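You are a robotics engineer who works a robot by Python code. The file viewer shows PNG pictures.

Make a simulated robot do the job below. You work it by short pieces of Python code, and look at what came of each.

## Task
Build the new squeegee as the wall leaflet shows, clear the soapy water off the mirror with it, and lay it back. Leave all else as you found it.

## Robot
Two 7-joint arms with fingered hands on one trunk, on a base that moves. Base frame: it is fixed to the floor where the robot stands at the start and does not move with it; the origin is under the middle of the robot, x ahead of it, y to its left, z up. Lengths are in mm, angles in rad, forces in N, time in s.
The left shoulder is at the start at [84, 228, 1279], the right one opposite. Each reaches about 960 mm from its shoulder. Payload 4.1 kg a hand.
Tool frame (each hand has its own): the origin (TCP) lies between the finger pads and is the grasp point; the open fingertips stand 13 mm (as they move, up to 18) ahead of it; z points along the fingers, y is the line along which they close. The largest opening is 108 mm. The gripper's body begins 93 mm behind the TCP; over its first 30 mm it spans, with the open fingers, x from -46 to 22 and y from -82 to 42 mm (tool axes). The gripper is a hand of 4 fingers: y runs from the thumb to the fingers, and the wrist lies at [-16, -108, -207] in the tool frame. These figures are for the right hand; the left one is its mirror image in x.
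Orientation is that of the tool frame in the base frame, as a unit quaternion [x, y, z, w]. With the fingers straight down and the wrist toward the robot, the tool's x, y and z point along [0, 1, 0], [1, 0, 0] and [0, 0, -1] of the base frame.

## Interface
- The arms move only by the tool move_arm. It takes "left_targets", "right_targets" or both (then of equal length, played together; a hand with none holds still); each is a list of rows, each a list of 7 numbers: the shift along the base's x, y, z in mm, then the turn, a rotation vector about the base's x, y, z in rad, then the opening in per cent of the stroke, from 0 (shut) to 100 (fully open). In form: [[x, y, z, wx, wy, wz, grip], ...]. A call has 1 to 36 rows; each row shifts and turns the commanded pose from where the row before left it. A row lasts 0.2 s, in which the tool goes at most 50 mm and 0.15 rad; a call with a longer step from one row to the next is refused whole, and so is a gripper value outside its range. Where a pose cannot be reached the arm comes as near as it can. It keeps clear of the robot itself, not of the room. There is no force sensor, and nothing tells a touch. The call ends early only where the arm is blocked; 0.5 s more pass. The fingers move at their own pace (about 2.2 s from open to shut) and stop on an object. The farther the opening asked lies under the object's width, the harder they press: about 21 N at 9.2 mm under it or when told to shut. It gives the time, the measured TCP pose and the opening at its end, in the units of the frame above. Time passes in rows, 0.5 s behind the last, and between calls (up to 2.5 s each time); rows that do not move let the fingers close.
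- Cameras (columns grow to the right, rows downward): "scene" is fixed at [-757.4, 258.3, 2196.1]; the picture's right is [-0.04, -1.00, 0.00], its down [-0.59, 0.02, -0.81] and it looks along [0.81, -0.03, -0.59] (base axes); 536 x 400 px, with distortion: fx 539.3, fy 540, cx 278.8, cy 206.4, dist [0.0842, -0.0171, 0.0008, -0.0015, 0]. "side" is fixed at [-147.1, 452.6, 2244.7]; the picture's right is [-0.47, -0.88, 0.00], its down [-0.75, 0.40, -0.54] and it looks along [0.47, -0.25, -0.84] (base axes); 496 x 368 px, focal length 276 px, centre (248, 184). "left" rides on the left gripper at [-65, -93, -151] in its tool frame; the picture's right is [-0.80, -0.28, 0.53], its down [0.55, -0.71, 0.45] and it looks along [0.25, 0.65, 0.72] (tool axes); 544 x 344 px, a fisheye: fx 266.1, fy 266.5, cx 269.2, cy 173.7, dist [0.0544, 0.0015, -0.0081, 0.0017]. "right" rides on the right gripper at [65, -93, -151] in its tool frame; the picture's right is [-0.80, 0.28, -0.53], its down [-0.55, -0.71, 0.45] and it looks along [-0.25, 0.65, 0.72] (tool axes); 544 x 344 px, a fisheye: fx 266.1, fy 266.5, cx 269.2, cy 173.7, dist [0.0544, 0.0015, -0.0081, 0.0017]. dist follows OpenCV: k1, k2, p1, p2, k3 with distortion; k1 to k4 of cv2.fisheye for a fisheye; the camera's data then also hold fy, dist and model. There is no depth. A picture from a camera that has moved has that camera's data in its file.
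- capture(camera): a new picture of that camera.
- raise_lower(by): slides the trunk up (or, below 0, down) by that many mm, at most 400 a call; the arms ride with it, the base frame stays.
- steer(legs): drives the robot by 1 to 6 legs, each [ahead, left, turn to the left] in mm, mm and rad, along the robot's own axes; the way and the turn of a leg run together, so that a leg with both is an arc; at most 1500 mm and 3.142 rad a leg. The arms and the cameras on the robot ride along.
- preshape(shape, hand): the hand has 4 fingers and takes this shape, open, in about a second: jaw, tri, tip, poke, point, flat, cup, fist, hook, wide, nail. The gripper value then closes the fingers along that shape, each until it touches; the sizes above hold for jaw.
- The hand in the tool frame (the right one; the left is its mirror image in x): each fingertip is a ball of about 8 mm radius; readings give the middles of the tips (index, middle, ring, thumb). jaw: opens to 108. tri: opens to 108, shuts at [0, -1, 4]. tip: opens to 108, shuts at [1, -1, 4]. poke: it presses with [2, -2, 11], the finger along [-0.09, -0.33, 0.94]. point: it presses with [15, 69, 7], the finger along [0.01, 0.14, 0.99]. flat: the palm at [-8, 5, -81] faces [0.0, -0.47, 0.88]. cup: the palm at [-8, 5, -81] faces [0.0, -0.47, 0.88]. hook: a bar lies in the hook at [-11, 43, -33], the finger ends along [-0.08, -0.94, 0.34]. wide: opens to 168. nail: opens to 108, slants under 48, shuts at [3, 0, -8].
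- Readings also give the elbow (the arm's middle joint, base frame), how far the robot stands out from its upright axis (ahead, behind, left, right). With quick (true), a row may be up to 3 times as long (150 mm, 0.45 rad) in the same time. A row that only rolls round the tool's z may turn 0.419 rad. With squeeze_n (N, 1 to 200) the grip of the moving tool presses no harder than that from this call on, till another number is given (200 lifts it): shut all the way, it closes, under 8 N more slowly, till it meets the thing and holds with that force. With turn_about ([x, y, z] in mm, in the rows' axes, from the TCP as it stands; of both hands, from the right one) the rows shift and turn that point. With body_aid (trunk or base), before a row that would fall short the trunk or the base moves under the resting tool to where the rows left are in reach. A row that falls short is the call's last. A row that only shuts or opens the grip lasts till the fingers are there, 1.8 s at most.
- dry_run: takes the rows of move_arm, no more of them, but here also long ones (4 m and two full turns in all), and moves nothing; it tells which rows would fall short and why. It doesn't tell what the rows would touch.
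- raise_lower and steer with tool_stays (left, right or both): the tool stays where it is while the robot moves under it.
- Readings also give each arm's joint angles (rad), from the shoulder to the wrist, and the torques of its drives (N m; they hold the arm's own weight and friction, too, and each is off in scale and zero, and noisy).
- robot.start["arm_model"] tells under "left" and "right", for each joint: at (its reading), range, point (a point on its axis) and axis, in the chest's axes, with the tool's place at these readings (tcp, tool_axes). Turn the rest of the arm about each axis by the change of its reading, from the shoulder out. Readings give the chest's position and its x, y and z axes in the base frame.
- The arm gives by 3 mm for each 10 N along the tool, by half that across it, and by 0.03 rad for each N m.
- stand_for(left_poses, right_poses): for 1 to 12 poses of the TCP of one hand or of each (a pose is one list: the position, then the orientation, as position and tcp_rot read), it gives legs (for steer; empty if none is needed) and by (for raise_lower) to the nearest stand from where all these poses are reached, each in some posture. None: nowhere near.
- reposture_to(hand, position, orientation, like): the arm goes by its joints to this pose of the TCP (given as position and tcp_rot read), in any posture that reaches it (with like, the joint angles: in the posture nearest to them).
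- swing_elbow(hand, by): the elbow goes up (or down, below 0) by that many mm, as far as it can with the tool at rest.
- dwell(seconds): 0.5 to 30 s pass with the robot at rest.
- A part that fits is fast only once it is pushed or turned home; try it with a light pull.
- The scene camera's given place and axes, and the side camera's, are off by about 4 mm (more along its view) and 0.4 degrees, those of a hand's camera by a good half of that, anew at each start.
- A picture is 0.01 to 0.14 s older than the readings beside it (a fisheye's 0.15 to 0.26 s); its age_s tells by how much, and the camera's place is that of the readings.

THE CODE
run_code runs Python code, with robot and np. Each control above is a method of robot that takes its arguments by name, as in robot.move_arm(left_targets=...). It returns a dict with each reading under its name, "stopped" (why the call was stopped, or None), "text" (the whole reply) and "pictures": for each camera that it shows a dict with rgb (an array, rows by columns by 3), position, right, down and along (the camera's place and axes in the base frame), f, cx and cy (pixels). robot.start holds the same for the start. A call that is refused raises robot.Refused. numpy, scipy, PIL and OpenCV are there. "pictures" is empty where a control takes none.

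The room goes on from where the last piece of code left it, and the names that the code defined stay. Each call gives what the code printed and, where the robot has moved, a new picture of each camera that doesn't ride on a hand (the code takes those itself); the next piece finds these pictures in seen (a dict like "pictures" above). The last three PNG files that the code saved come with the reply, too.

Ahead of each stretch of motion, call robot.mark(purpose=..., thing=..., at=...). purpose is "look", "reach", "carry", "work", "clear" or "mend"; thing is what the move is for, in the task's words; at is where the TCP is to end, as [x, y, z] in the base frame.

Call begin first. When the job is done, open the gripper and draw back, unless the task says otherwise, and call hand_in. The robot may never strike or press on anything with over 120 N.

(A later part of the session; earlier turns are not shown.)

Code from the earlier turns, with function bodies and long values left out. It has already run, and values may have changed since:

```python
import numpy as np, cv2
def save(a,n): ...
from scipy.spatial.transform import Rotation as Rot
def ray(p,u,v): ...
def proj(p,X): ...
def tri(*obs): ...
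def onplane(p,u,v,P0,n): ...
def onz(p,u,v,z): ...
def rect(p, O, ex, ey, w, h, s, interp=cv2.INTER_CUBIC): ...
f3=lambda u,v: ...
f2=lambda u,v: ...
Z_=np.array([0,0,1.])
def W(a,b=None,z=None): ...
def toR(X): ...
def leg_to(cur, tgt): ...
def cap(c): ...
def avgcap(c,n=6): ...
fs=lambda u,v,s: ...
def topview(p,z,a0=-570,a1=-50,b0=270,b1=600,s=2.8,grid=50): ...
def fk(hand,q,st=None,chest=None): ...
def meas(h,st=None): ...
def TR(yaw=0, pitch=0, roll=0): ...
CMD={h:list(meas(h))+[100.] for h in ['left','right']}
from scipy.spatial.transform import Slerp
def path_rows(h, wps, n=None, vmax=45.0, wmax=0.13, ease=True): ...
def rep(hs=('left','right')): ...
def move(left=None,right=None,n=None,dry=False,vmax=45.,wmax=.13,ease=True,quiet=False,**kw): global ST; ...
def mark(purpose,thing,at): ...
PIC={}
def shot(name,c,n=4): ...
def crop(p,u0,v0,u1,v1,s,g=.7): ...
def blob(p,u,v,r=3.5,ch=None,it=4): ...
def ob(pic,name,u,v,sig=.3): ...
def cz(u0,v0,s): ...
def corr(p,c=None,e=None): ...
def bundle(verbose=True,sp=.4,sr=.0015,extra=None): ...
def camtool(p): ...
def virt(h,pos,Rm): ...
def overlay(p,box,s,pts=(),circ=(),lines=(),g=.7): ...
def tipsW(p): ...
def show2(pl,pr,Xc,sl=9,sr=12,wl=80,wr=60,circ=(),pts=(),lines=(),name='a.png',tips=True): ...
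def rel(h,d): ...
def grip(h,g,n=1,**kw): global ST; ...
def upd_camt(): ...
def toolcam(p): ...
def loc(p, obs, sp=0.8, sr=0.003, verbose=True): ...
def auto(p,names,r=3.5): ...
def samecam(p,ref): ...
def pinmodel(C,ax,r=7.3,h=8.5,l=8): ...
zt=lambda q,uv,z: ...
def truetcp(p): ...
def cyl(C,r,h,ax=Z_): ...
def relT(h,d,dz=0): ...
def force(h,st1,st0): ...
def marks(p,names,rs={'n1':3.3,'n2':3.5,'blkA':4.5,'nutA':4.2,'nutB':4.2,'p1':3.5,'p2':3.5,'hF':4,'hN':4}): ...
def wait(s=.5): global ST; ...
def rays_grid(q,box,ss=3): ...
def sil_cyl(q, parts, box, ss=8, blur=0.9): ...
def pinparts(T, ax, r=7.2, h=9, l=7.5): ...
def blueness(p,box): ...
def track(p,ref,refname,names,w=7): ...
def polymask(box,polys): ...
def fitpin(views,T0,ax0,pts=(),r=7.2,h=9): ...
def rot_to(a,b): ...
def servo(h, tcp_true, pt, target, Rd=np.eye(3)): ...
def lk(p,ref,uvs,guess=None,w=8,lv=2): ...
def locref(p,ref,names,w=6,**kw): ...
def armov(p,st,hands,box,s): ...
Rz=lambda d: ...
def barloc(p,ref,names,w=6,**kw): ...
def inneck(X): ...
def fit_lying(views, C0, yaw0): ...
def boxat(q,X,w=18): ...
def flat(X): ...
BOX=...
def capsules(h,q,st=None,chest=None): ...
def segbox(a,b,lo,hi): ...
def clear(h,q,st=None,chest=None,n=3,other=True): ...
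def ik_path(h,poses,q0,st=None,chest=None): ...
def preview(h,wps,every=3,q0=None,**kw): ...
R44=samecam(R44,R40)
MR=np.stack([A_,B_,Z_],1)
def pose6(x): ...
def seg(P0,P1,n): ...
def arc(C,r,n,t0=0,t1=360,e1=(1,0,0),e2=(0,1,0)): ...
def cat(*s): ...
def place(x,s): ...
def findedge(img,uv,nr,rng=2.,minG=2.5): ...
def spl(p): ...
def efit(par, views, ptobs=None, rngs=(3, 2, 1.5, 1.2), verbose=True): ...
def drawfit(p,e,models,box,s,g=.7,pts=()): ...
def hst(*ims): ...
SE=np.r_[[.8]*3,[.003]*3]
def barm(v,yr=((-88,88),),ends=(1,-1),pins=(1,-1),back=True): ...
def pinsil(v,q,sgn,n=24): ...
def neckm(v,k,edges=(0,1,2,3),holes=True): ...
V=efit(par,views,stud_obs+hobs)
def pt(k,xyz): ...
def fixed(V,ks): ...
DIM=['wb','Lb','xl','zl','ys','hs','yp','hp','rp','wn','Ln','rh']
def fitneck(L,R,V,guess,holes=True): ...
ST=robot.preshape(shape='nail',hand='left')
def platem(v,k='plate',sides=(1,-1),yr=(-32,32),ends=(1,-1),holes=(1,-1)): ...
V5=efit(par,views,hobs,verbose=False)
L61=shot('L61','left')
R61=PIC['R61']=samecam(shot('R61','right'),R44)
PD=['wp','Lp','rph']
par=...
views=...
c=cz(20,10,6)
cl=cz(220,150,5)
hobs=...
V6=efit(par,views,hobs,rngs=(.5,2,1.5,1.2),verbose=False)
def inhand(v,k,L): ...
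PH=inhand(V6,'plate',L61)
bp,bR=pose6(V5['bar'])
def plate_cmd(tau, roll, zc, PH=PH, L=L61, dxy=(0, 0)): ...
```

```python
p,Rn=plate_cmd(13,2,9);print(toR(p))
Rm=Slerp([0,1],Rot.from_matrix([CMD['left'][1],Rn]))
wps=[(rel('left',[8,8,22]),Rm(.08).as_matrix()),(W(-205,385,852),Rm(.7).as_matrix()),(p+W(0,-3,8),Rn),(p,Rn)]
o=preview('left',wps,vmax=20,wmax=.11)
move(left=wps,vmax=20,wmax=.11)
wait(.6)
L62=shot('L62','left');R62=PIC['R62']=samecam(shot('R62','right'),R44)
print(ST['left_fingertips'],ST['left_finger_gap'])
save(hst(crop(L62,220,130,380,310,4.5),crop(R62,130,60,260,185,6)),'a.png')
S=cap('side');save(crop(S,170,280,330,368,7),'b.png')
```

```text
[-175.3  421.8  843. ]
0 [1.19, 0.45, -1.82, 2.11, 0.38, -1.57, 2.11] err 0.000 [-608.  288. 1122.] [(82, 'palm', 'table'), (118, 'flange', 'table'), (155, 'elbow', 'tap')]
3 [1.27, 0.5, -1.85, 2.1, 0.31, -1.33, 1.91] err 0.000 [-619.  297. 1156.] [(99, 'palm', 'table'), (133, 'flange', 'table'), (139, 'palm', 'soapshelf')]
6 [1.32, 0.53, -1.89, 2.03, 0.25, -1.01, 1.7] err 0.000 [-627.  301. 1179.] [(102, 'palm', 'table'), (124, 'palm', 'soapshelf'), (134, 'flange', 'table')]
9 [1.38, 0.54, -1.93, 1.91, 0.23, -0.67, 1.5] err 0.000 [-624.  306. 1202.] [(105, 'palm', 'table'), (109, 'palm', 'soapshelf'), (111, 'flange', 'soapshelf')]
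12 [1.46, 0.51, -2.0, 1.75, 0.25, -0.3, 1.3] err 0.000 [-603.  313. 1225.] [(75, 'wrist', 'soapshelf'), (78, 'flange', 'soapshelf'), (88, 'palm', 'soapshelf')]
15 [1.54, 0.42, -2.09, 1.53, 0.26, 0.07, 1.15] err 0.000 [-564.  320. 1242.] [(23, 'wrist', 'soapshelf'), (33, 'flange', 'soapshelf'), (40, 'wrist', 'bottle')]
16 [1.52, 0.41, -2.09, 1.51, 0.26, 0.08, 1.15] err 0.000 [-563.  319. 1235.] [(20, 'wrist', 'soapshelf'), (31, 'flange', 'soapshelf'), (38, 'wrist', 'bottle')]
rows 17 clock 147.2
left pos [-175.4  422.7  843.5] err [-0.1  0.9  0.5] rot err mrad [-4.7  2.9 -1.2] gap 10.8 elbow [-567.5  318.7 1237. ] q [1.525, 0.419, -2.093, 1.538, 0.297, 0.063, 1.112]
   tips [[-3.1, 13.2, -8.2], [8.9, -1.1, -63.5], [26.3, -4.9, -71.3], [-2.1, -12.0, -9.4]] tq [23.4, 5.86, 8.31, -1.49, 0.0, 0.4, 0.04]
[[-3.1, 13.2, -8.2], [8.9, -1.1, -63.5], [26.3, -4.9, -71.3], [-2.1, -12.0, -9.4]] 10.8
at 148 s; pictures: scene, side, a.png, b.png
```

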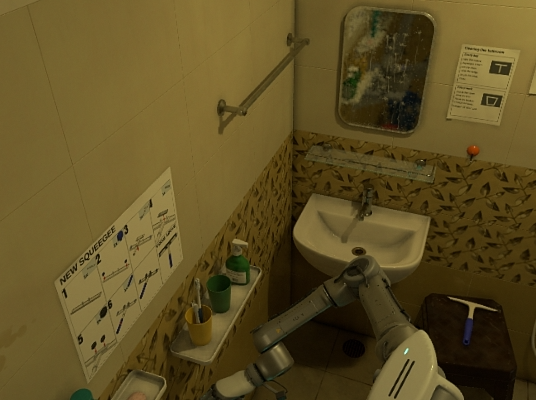

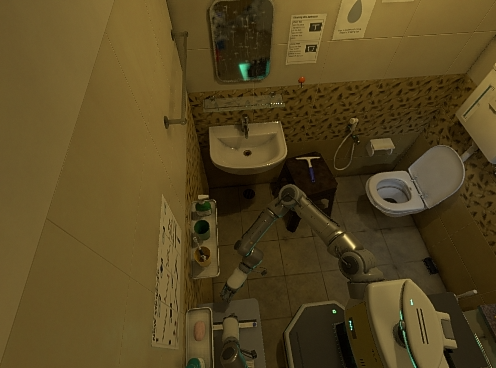

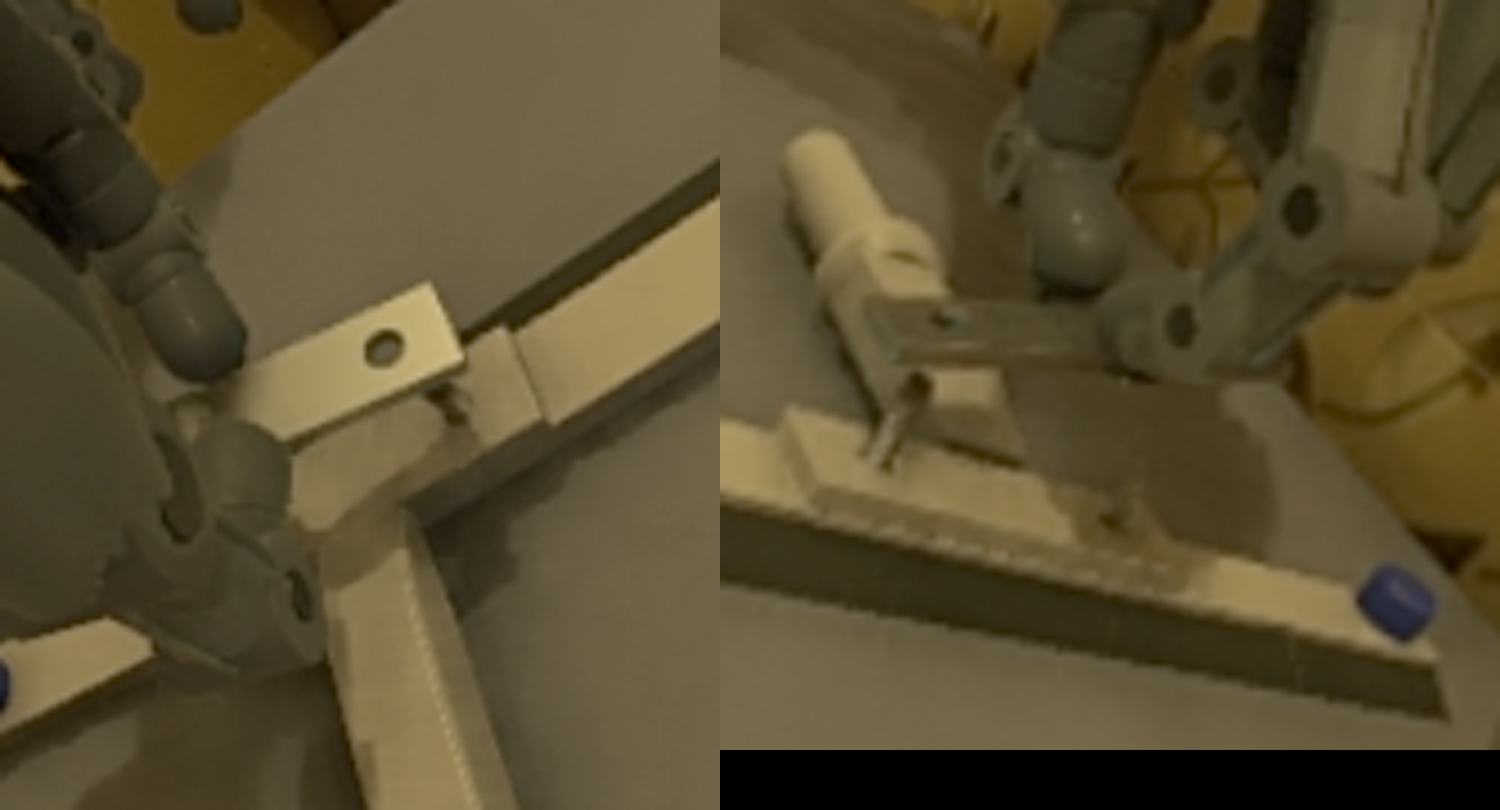

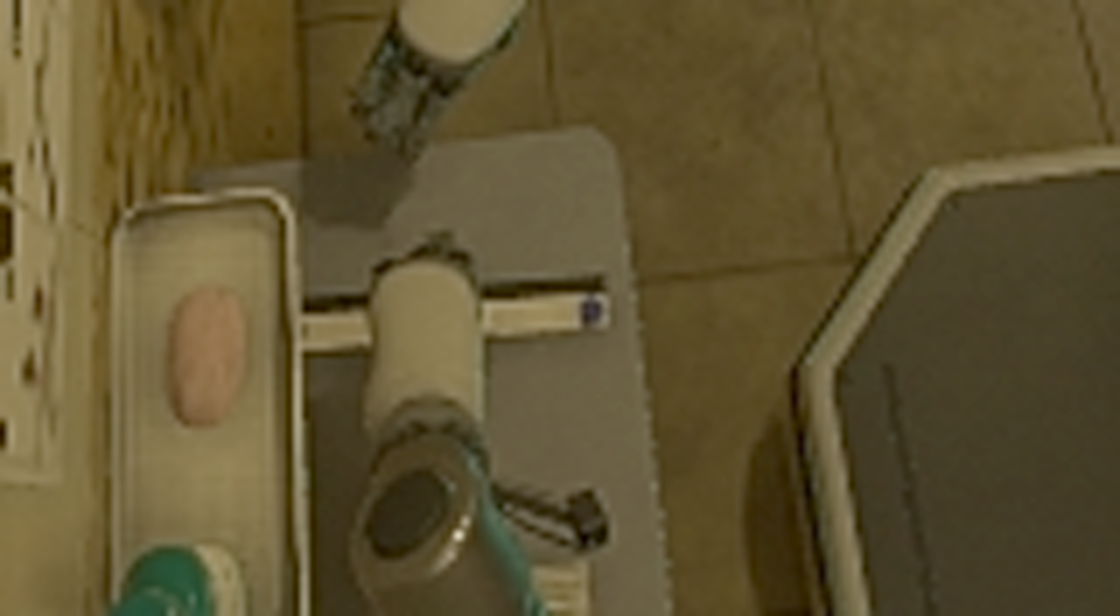

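```python
def x6(p,R): return np.r_[toR(p),Rot.from_matrix(MR.T@R).as_rotvec()]
def fitplate(L,R,PH,Vb,holeL=True,holeR=True,show=True,sr=.05,e0=None):
    L.pop('e',None)
    if e0 is not None: L['e']=e0
    tp,Rt=truetcp(L);g=x6(tp+Rt@PH[0],Rt@PH[1])
    par=dict(plate=(g,np.r_[2,2,2,sr,sr,sr]),eL=(np.zeros(6) if e0 is None else e0,SE*1.5),eR=(V['eR'],SE*.05),bar=(Vb['bar'],np.r_[.5,.5,.2,.001,.01,.005]),**fixed(V,DIM+PD))
    mb=lambda v:cat(barm(v,((-88,-48),)),pinsil(v,corr(L),-1),place(v['bar'],seg((-8,-37.1,5),(8,-37.1,5),6)))
    mR=lambda v:cat(barm(v,((-80,-45),(60,85)),ends=(-1,)),pinsil(v,corr(R),1),pinsil(v,corr(R),-1))
    v0=efit(par,[(L,'eL',mb),(R,'eR',mR)],rngs=(4,2.5,1.5),verbose=False)
    L['e']=v0['eL'];tp,Rt=truetcp(L);g=x6(tp+Rt@PH[0],Rt@PH[1]);par['plate']=(g,par['plate'][1]);par['eL']=(v0['eL'],SE)
    views=[(L,'eL',lambda v:cat(mb(v),platem(v,yr=(-33,-9),ends=(-1,),holes=(-1,) if holeL else ()))),(R,'eR',mR)]
    hobs=[]
    if holeR:
        f=pt('plate',(0,-24.1,0));hobs.append((R,'eR',f,holeR if holeR is not True else blob(R,*proj(corr(R,None,V['eR']),f({'plate':g})),r=3),.4))
    v=efit(par,views,hobs,rngs=(2.5,1.5,1.2),verbose=False)
    bp,bR=pose6(v['bar']);pp,pR=pose6(v['plate'])
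    print('bar',v['bar'][:3].round(2),np.degrees(v['bar'][3:]).round(2).tolist())
    for s in(-1,1): print(' hole',s,'mid - stud top (bar axes)',(bR.T@(pp+pR@[0,s*24.1,-2]-bp)-[0,s*24.1,20.1]).round(2).tolist())
    ph=inhand(v,'plate',L)
    if show: save(hst(drawfit(L,v['eL'],[views[0][2](v)[0]],(240,120,420,300),4.2,pts=[bp+bR@[0,-24.1,20.1]]),drawfit(R,v['eR'],[mR(v)[0],platem(v)[0]],(135,70,255,185),6,pts=[bp+bR@[0,s*24.1,20.1] for s in(1,-1)])),'a.png')
    return v,ph
V7,PH2=fitplate(L62,R62,PH,V5,holeR=cz(130,60,6)(952-720,319))
```

```text
bar [-173.4  422.1  808.4] [0.06, 0.76, -1.9]
 hole -1 mid - stud top (bar axes) [-1.67, -0.36, 8.43]
 hole 1 mid - stud top (bar axes) [-2.14, -1.75, 19.89]
plate [-174.9  420.6  844.6] axes(room) y [0.026, 0.971, 0.239] z [0.013, -0.239, 0.971] | tcp [-176.3  422.   842.2] in tool [-1.2  1.7 -2.3]
at 148 s; pictures: a.png
```

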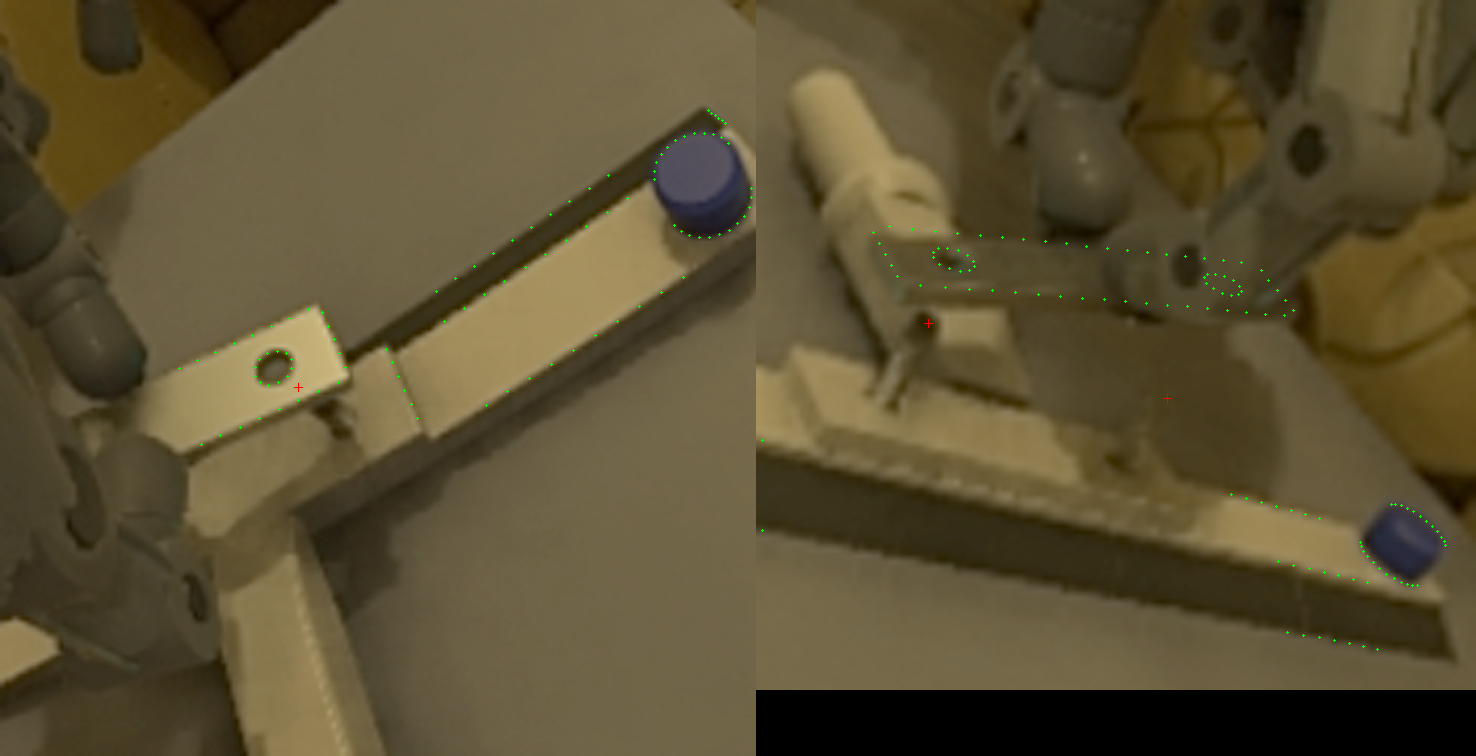

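```python
pp,pR=pose6(V7['plate'])
box=np.array([[x,y,z] for x in(-8.1,8.1) for y in(-35,-5) for z in(0,-4)])
L_=[(pp+pR@box[i],pp+pR@box[j]) for i,j in((0,2),(4,6),(5,7),(0,4),(1,5),(0,1),(4,5))]
R62['e']=V7['eR']
save(hst(crop(R62,148,100,198,145,14),overlay(R62,(148,100,198,145),14,lines=L_,circ=[(pp+pR@[0,-24.1,0],3.2,pR[:,2])])),'a.png')
save(hst(crop(L62,285,185,335,230,14),overlay(L62,(285,185,335,230),14,lines=L_,circ=[(pp+pR@[0,-24.1,0],3.2,pR[:,2]),(pp+pR@[0,-24.1,-4],3.2,pR[:,2]),(bp+bR@[0,-24.1,5],2,Z_),(bp+bR@[0,-24.1,20],2,Z_)])),'b.png')
```

```text
at 148 s; pictures: a.png, b.png
```

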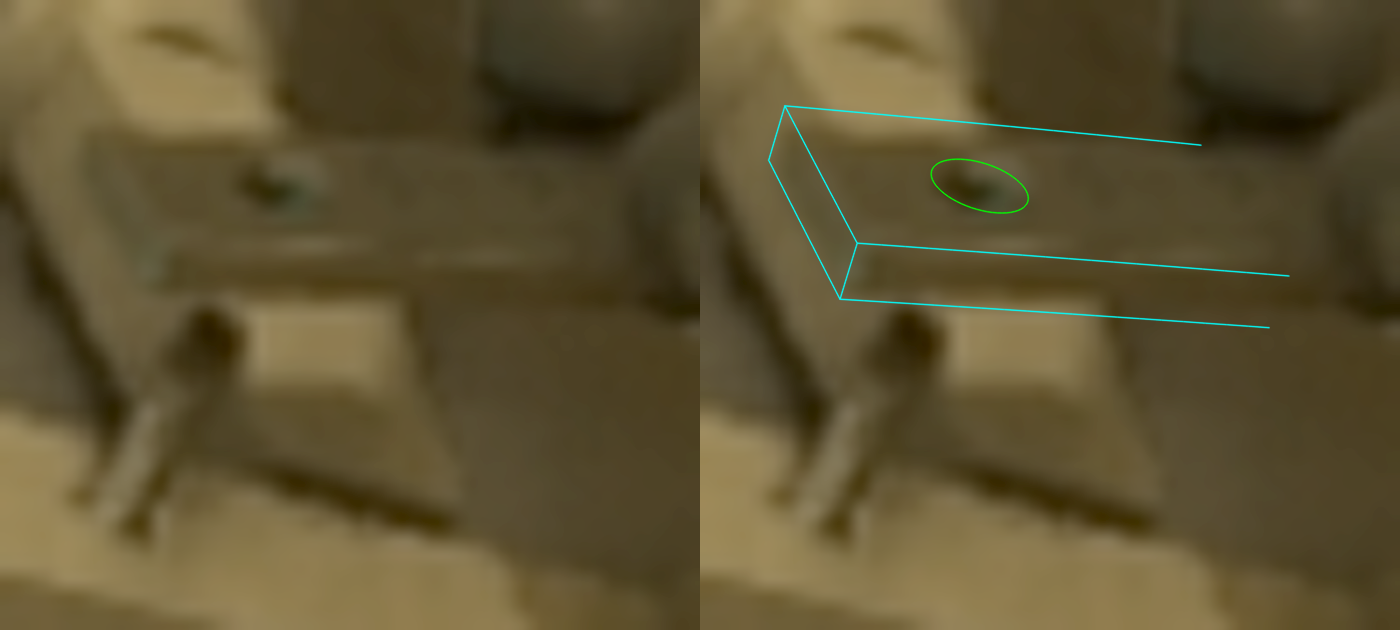

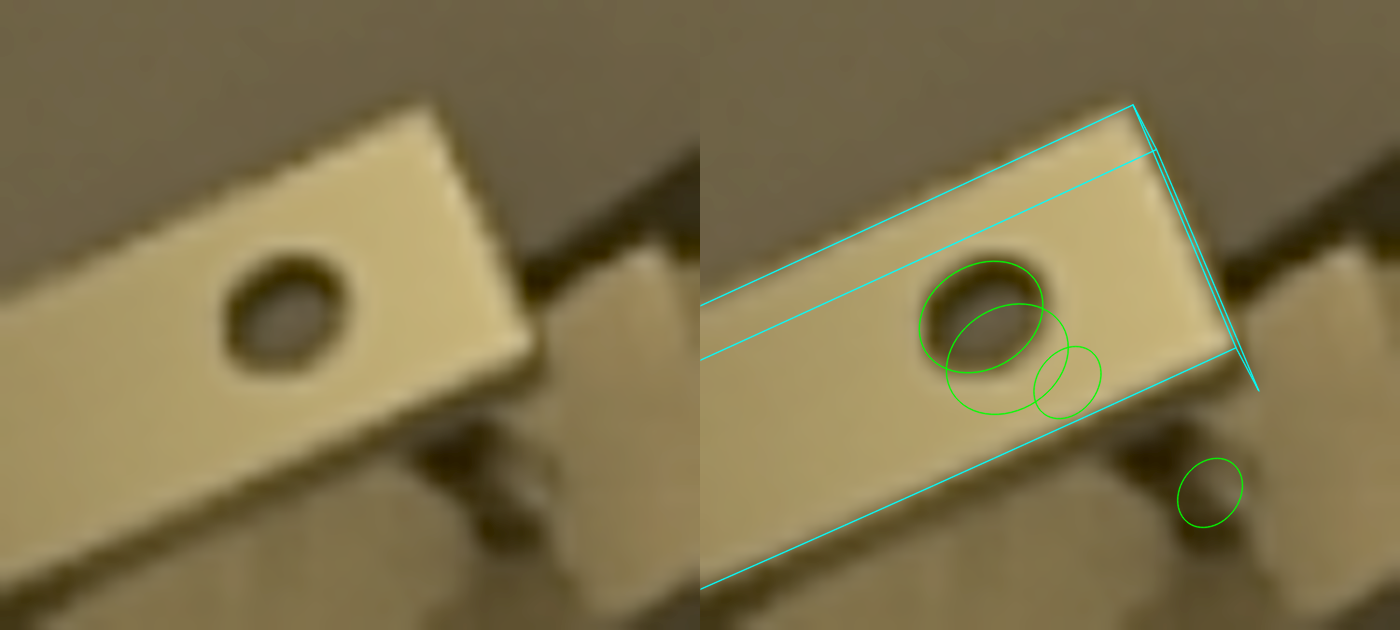

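```python
def fitplate2(L,R,g,v0,holeR=None,Redges=None,Ledges=None,show=True,sr=.08,rngs=(2,1.5,1.2)):
    par=dict(plate=(g,np.r_[2,2,2,sr,sr,sr]),eL=(v0['eL'],SE),eR=(V['eR'],SE*.05),bar=(v0['bar'],np.r_[.5,.5,.2,.001,.01,.005]),**fixed(V,DIM+PD))
    mb=lambda v:cat(barm(v,((-88,-48),)),pinsil(v,corr(L),-1),place(v['bar'],seg((-8,-37.1,5),(8,-37.1,5),6)))
    mR=lambda v:cat(barm(v,((-80,-45),(60,85)),ends=(-1,)),pinsil(v,corr(R),1),pinsil(v,corr(R),-1),place(v['plate'],Redges))
    views=[(L,'eL',lambda v:cat(mb(v),platem(v,yr=(-33,-9),ends=(-1,),holes=(-1,)) if Ledges is None else place(v['plate'],Ledges))),(R,'eR',mR)]
    hobs=[(R,'eR',pt('plate',(0,-24.1,0)),holeR,.4)] if holeR is not None else []
    v=efit(par,views,hobs,rngs=rngs,verbose=False)
    bp,bR=pose6(v['bar']);pp,pR=pose6(v['plate'])
    print('bar',v['bar'][:3].round(2),np.degrees(v['bar'][3:]).round(2).tolist())
    for s in(-1,1): print(' hole',s,'mid - stud top (bar axes)',(bR.T@(pp+pR@[0,s*24.1,-2]-bp)-[0,s*24.1,20.1]).round(2).tolist())
    ph=inhand(v,'plate',L)
    if show: save(hst(drawfit(L,v['eL'],[views[0][2](v)[0]],(260,165,350,250),8,pts=[bp+bR@[0,-24.1,20.1]]),drawfit(R,v['eR'],[mR(v)[0],platem(v)[0]],(145,95,235,180),8,pts=[bp+bR@[0,s*24.1,20.1] for s in(1,-1)])),'a.png')
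    return v,ph
g=x6(pp,pR@Rot.from_rotvec([np.radians(1),np.radians(-4),0]).as_matrix())
RE=cat(seg((-8.1,-32,0),(-8.1,-22,0),8),seg((8.1,-28,-4),(8.1,-16,-4),10),seg((-8.1,-16,0),(-8.1,-5,0),6))
V7b,PH2=fitplate2(L62,R62,g,V7,holeR=cz(148,100,14)(281,187),Redges=RE)
```

```text
bar [-173.4  422.1  808.4] [0.07, 0.64, -1.91]
 hole -1 mid - stud top (bar axes) [-1.4, -0.23, 8.3]
 hole 1 mid - stud top (bar axes) [-2.76, -1.94, 20.95]
plate [-175.3  420.5  845. ] axes(room) y [0.007, 0.965, 0.264] z [-0.059, -0.263, 0.963] | tcp [-176.5  422.   842.4] in tool [-1.3  1.5 -2.5]
at 148 s; pictures: a.png
```

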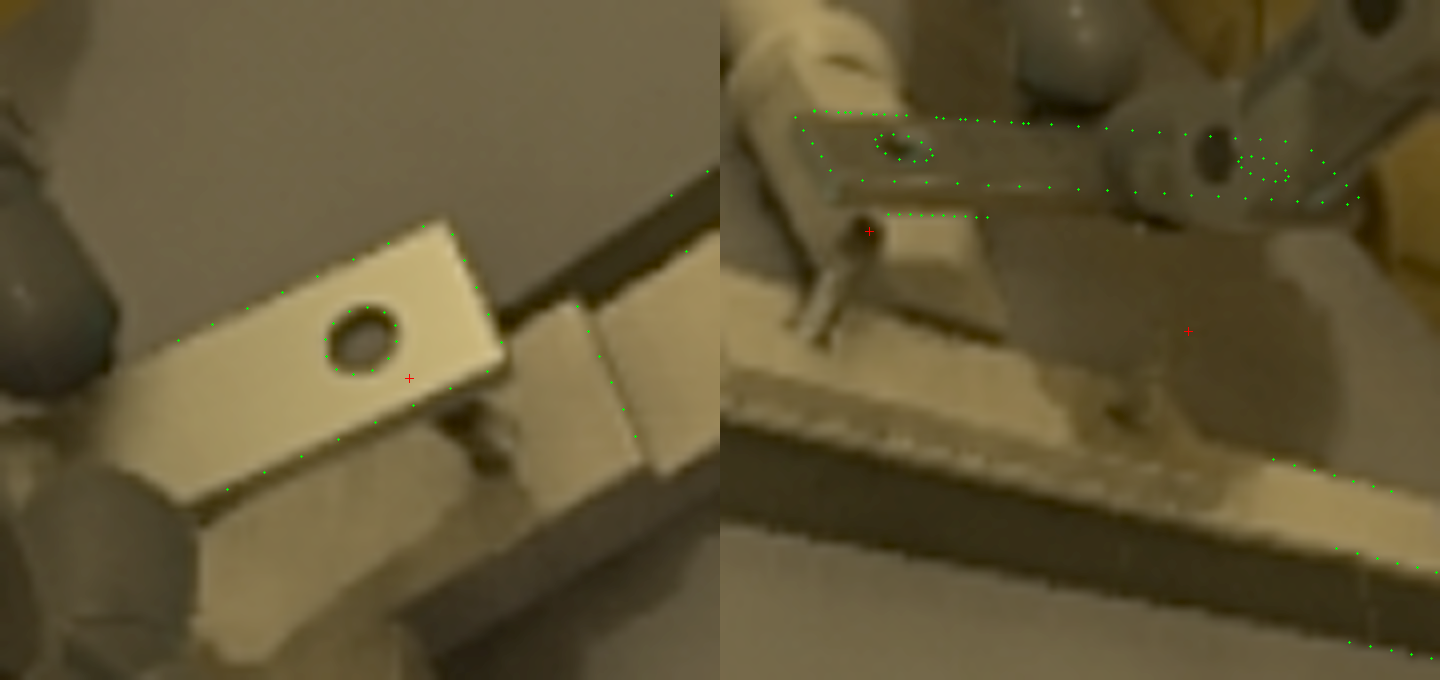

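```python
bp,bR=pose6(V7b['bar'])
p,Rn=plate_cmd(13.3,0.5,3.5,PH2,L62,(0,-.1));print(toR(p-CMD['left'][0]),np.degrees(toR(Rot.from_matrix(Rn@CMD['left'][1].T).as_rotvec())))
o=ik_path('left',[(p,Rn)],ST['left_joint angles']);print(clear('left',o[-1][0]))
move(left=[(p,Rn)],n=3)
wait(.6)
L63=shot('L63','left');R63=PIC['R63']=samecam(shot('R63','right'),R44)
def preloc(L,v0,e0):
    par=dict(eL=(e0,SE*1.5),bar=(v0['bar'],np.r_[.3,.3,.2,.001,.01,.005]),**fixed(V,DIM+PD))
    mb=lambda v:cat(barm(v,((-88,-48),)),pinsil(v,corr(L),-1),place(v['bar'],seg((-8,-37.1,5),(8,-37.1,5),6)))
    v=efit(par,[(L,'eL',mb)],rngs=(4,2.5,1.5),verbose=False);L['e']=v['eL'];return v
v0=preloc(L63,V7b,np.zeros(6));tp,Rt=truetcp(L63);g=x6(tp+Rt@PH2[0],Rt@PH2[1])
V8,PH3=fitplate2(L63,R63,g,v0,Redges=RE,sr=.02)
save(hst(crop(L63,285,185,335,230,14),crop(R63,148,100,198,145,14)),'b.png')
```

```text
[ 1.9  0.3 -5.6] [-1.9  3.7 -0.6]
[(12, 'wrist', 'soapshelf'), (23, 'flange', 'soapshelf'), (30, 'wrist', 'bottle')]
rows 3 clock 148.8
left pos [-174.4  421.6  837.4] err [-1.1 -0.4  0. ] rot err mrad [2.  2.6 0.3] gap 10.0 elbow [-537.2  322.3 1257.2] q [1.597, 0.358, -2.182, 1.497, 0.349, 0.112, 1.161]
   tips [[-3.1, 13.2, -8.2], [8.9, -1.1, -63.5], [26.3, -4.9, -71.3], [-0.5, -12.5, -9.8]] tq [23.15, 6.44, 6.74, -2.44, 0.21, 0.46, 0.09]
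bar [-173.3  422.1  808.3] [0.07, 0.65, -1.91]
 hole -1 mid - stud top (bar axes) [-1.52, -0.29, 3.11]
 hole 1 mid - stud top (bar axes) [-1.17, -1.7, 14.69]
plate [-174.6  420.6  839.2] axes(room) y [0.042, 0.97, 0.241] z [-0.115, -0.235, 0.965] | tcp [-175.3  421.8  837.7] in tool [-1.1  0.8 -1.6]
at 149 s; pictures: scene, side, a.png, b.png
```

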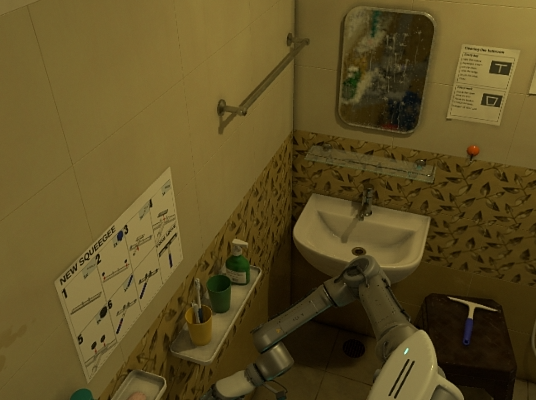

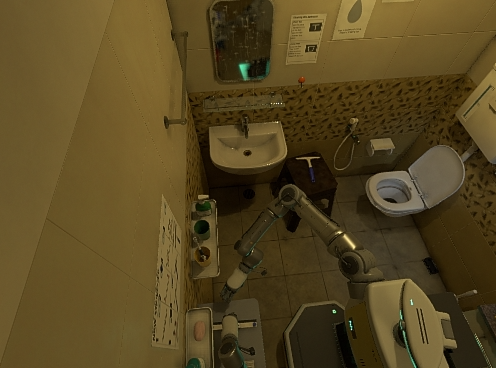

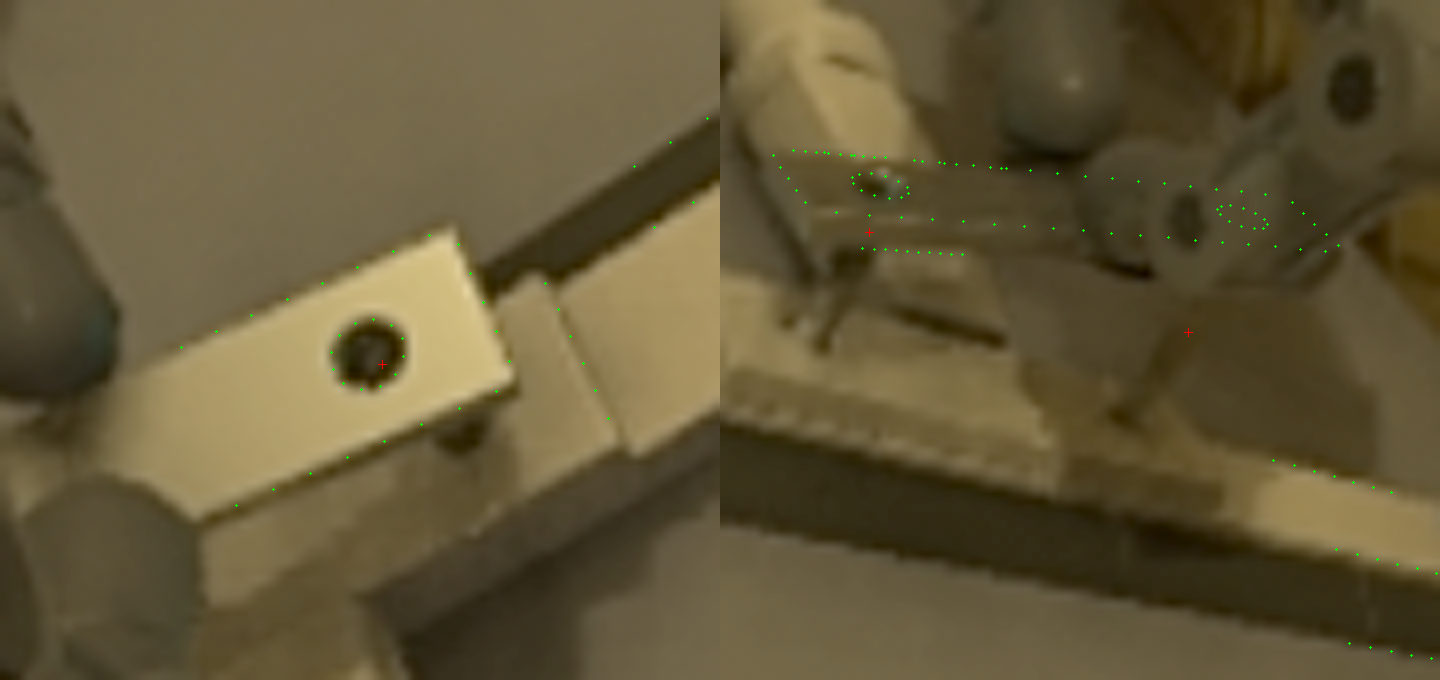

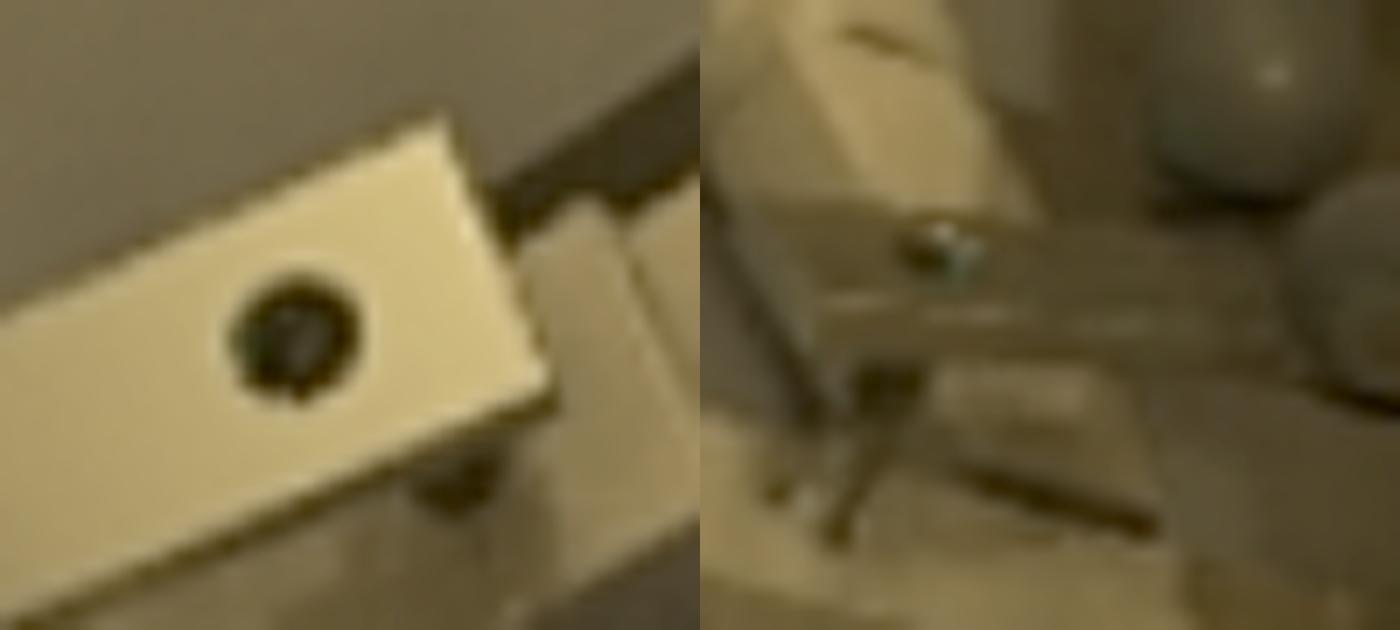

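```python
pp,pR=pose6(V8['plate']);g=x6(pp,pR@Rot.from_rotvec([0,np.radians(-5),0]).as_matrix())
V8b,PH3=fitplate2(L63,R63,g,v0,holeR=cz(148,100,14)(941-700,257),Redges=RE,sr=.1)
Lx=shot('L63b','left');print(np.abs(Lx['rgb'].astype(float)-L63['rgb'])[190:230,280:330].mean())
save(hst(crop(L63,285,185,335,230,14),crop(Lx,285,185,335,230,14)),'b.png')
```

```text
bar [-173.3  422.1  808.3] [0.07, 0.63, -1.91]
 hole -1 mid - stud top (bar axes) [-1.5, -0.28, 3.13]
 hole 1 mid - stud top (bar axes) [-0.87, -1.7, 14.74]
plate [-174.4  420.6  839.3] axes(room) y [0.048, 0.969, 0.242] z [-0.129, -0.234, 0.964] | tcp [-175.3  421.8  837.7] in tool [-1.1  1.  -1.6]
5.208666666666667
at 149 s; pictures: a.png, b.png
```

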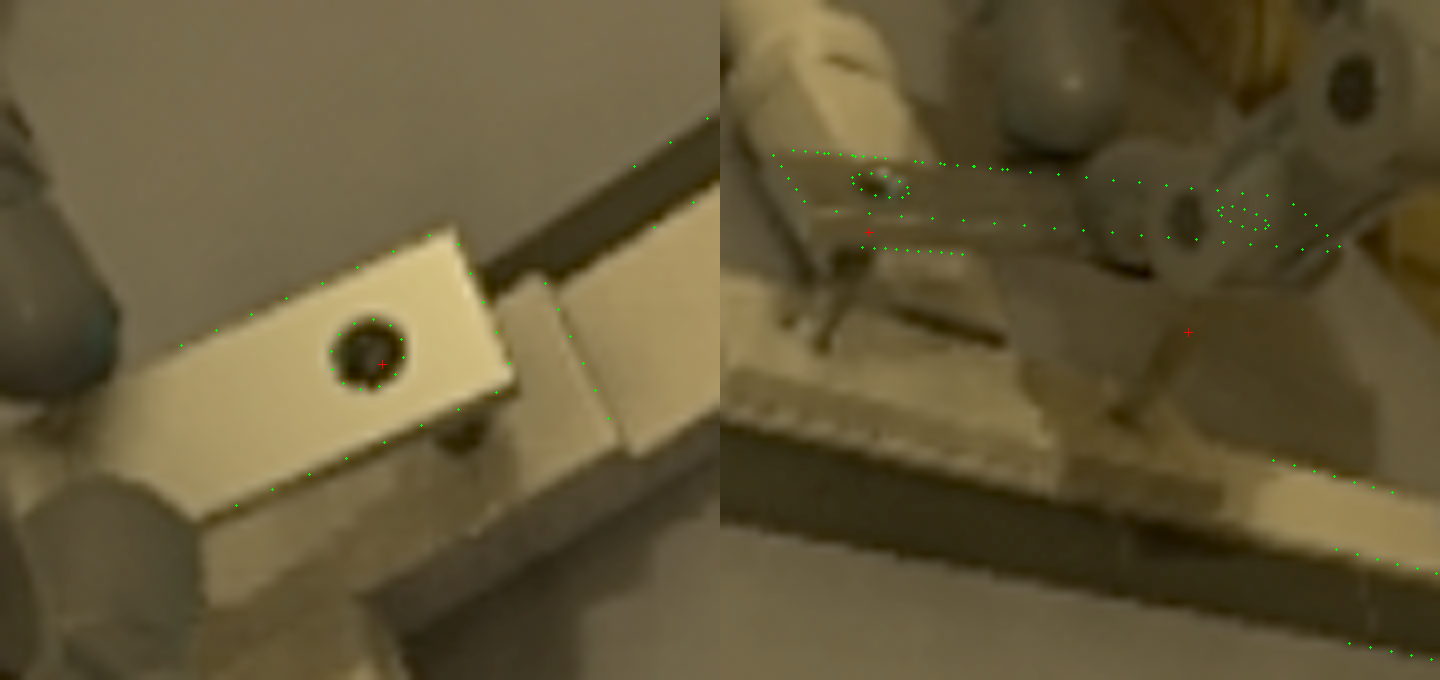

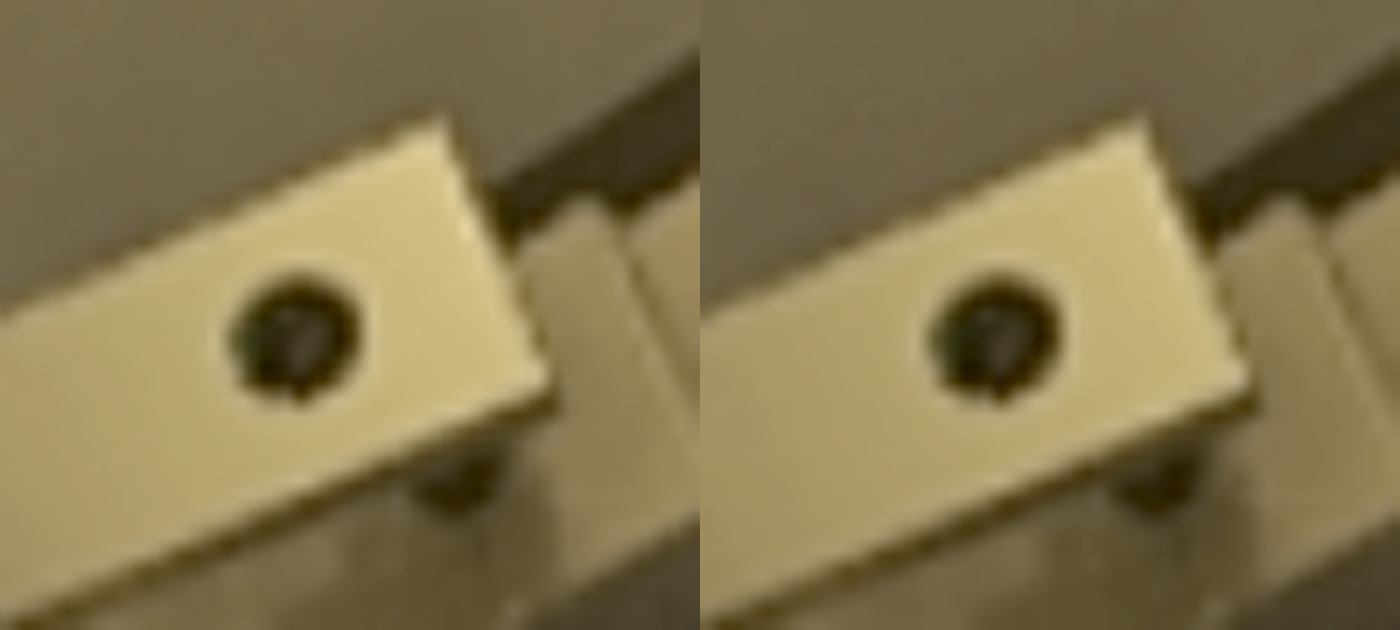

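```python
rows=[[*W(1.25,0,0),0,0,0,0],[*W(0,0,-1.5),0,0,0,0],[*W(0,.3,-4),0,0,0,0],[*W(0,.6,-4.5),0,0,0,0],[*W(0,0,-3.5),0,0,0,0],[*W(0,0,-2.5),0,0,0,0]]
rows=[[float(x) for x in r_] for r_ in rows]
ST=robot.move_arm(left_targets=rows);CMD['left'][0]=CMD['left'][0]+np.sum(rows,0)[:3];rep(['left'])
wait(.5)
L64=shot('L64','left');R64=PIC['R64']=samecam(shot('R64','right'),R44)
print(ST['left_fingertips'],ST['left_finger_gap'],force('left',L64['st'],L63['st']))
save(hst(crop(L64,220,130,380,310,4.5),crop(R64,140,85,250,185,7)),'a.png')
```

```text
left pos [-172.8  422.7  821.3] err [-0.7 -0.2 -0.1] rot err mrad [-0.9  2.   3. ] gap 11.5 elbow [-532.6  321.9 1242.8] q [1.562, 0.337, -2.182, 1.459, 0.347, 0.113, 1.145]
   tips [[-2.7, 13.0, -8.5], [9.0, -2.2, -63.6], [26.3, -4.9, -71.3], [-1.1, -13.2, -9.5]] tq [23.73, 6.6, 7.46, -2.04, 0.07, 0.39, 0.04]
[[-2.7, 13.0, -8.5], [9.0, -2.2, -63.6], [26.3, -4.9, -71.3], [-1.1, -13.2, -9.5]] 11.5 [ 0.9  0.3 -1.1]
at 151 s; pictures: scene, side, a.png
```

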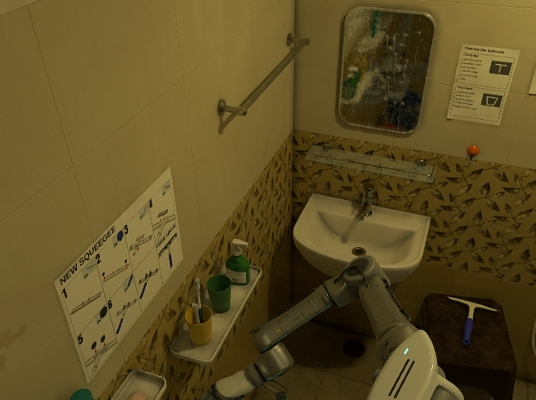

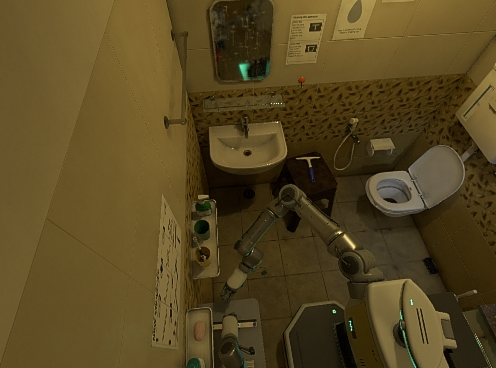

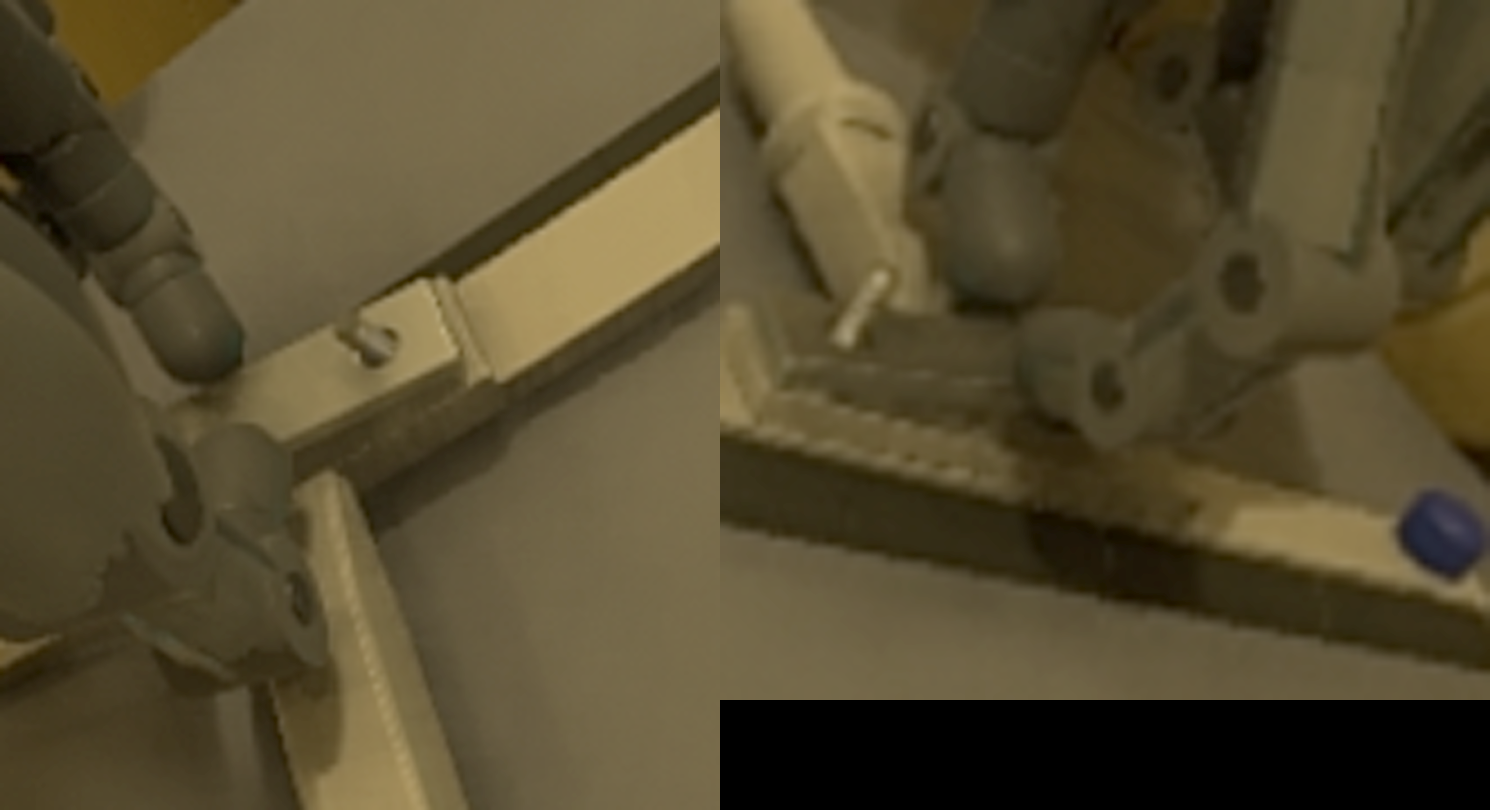

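```python
v0=preloc(L64,V8b,np.zeros(6));tp,Rt=truetcp(L64)
pp=tp+Rt@PH3[0];g=x6(pp,Rz(-1.9)@MR@Rot.from_rotvec([np.radians(10),np.radians(0),0]).as_matrix())
LE=cat(seg((8.1,-33,0),(8.1,-27,0),3),seg((8.1,-17,0),(8.1,-8,0),5),seg((-8.1,-33,0),(-8.1,-8,0),10),seg((-6,-35,0),(6,-35,0),6))
RE2=cat(seg((-8.1,-19,0),(-8.1,-12,0),5),seg((8.1,-33,-4),(8.1,-10,-4),12))
V9,PH4=fitplate2(L64,R64,g,v0,Redges=RE2,Ledges=LE,sr=.1,rngs=(3,2,1.5))
```

```text
bar [-172.3  421.8  808.2] [0.07, 0.92, -2.21]
 hole -1 mid - stud top (bar axes) [-0.05, -0.0, -12.0]
 hole 1 mid - stud top (bar axes) [2.72, -0.23, -8.25]
plate [-170.6  421.4  820.1] axes(room) y [0.097, 0.992, 0.078] z [0.104, -0.088, 0.991] | tcp [-173.   422.2  819.5] in tool [-0.8  2.5 -0.5]
at 151 s; pictures: a.png
```

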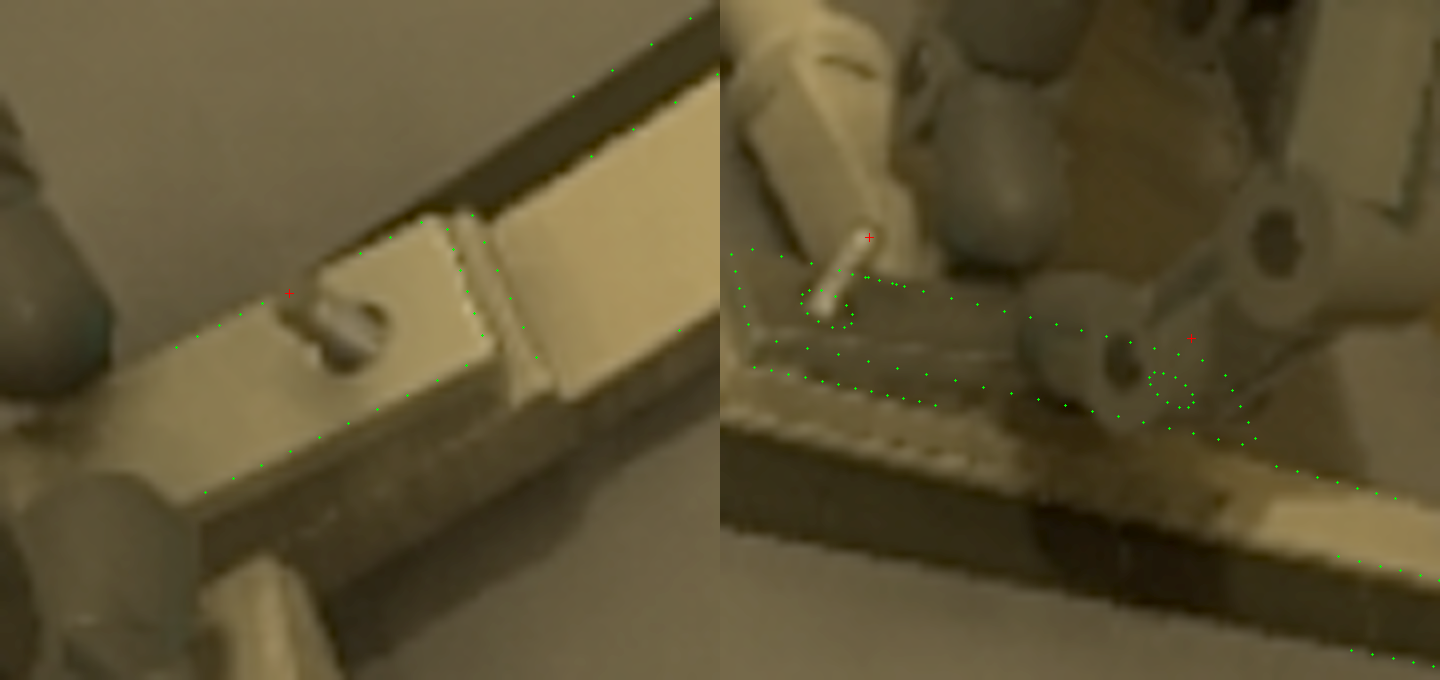

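```python
R64['e']=V9['eR'];bp,bR=pose6(V9['bar'])
ims=[]
for tau in(8,11,14):
    Rp=bR@Rot.from_rotvec([np.radians(tau),0,0]).as_matrix();hn=bp+bR@[0,-24.1,5+10.9*np.sin(np.radians(tau))+2];pc=hn-Rp@[0,-24.1,-2]
    box=np.array([[x,y,z] for x in(-8.1,8.1) for y in(-35,35) for z in(0,-4)])
    L_=[(pc+Rp@box[i],pc+Rp@box[j]) for i,j in((0,2),(4,6),(5,7),(0,4),(2,6))]
    ims.append(overlay(R64,(140,118,225,160),8,lines=L_,g=.55));print(tau,'far hole mid vs stud top',(bR.T@(pc+Rp@[0,24.1,-2]-bp))[2]-20.1,toR(pc))
save(np.vstack([hst(crop(R64,140,118,225,160,8,.55),ims[0]),hst(ims[1],ims[2])]),'a.png')
```

```text
8 far hole mid vs stud top -4.8748697332600806 [-172.1  421.2  822.1]
11 far hole mid vs stud top -1.8231883732461611 [-172.1  420.9  823.9]
14 far hole mid vs stud top 1.1975840299403728 [-172.   420.5  825.6]
at 151 s; pictures: a.png
```

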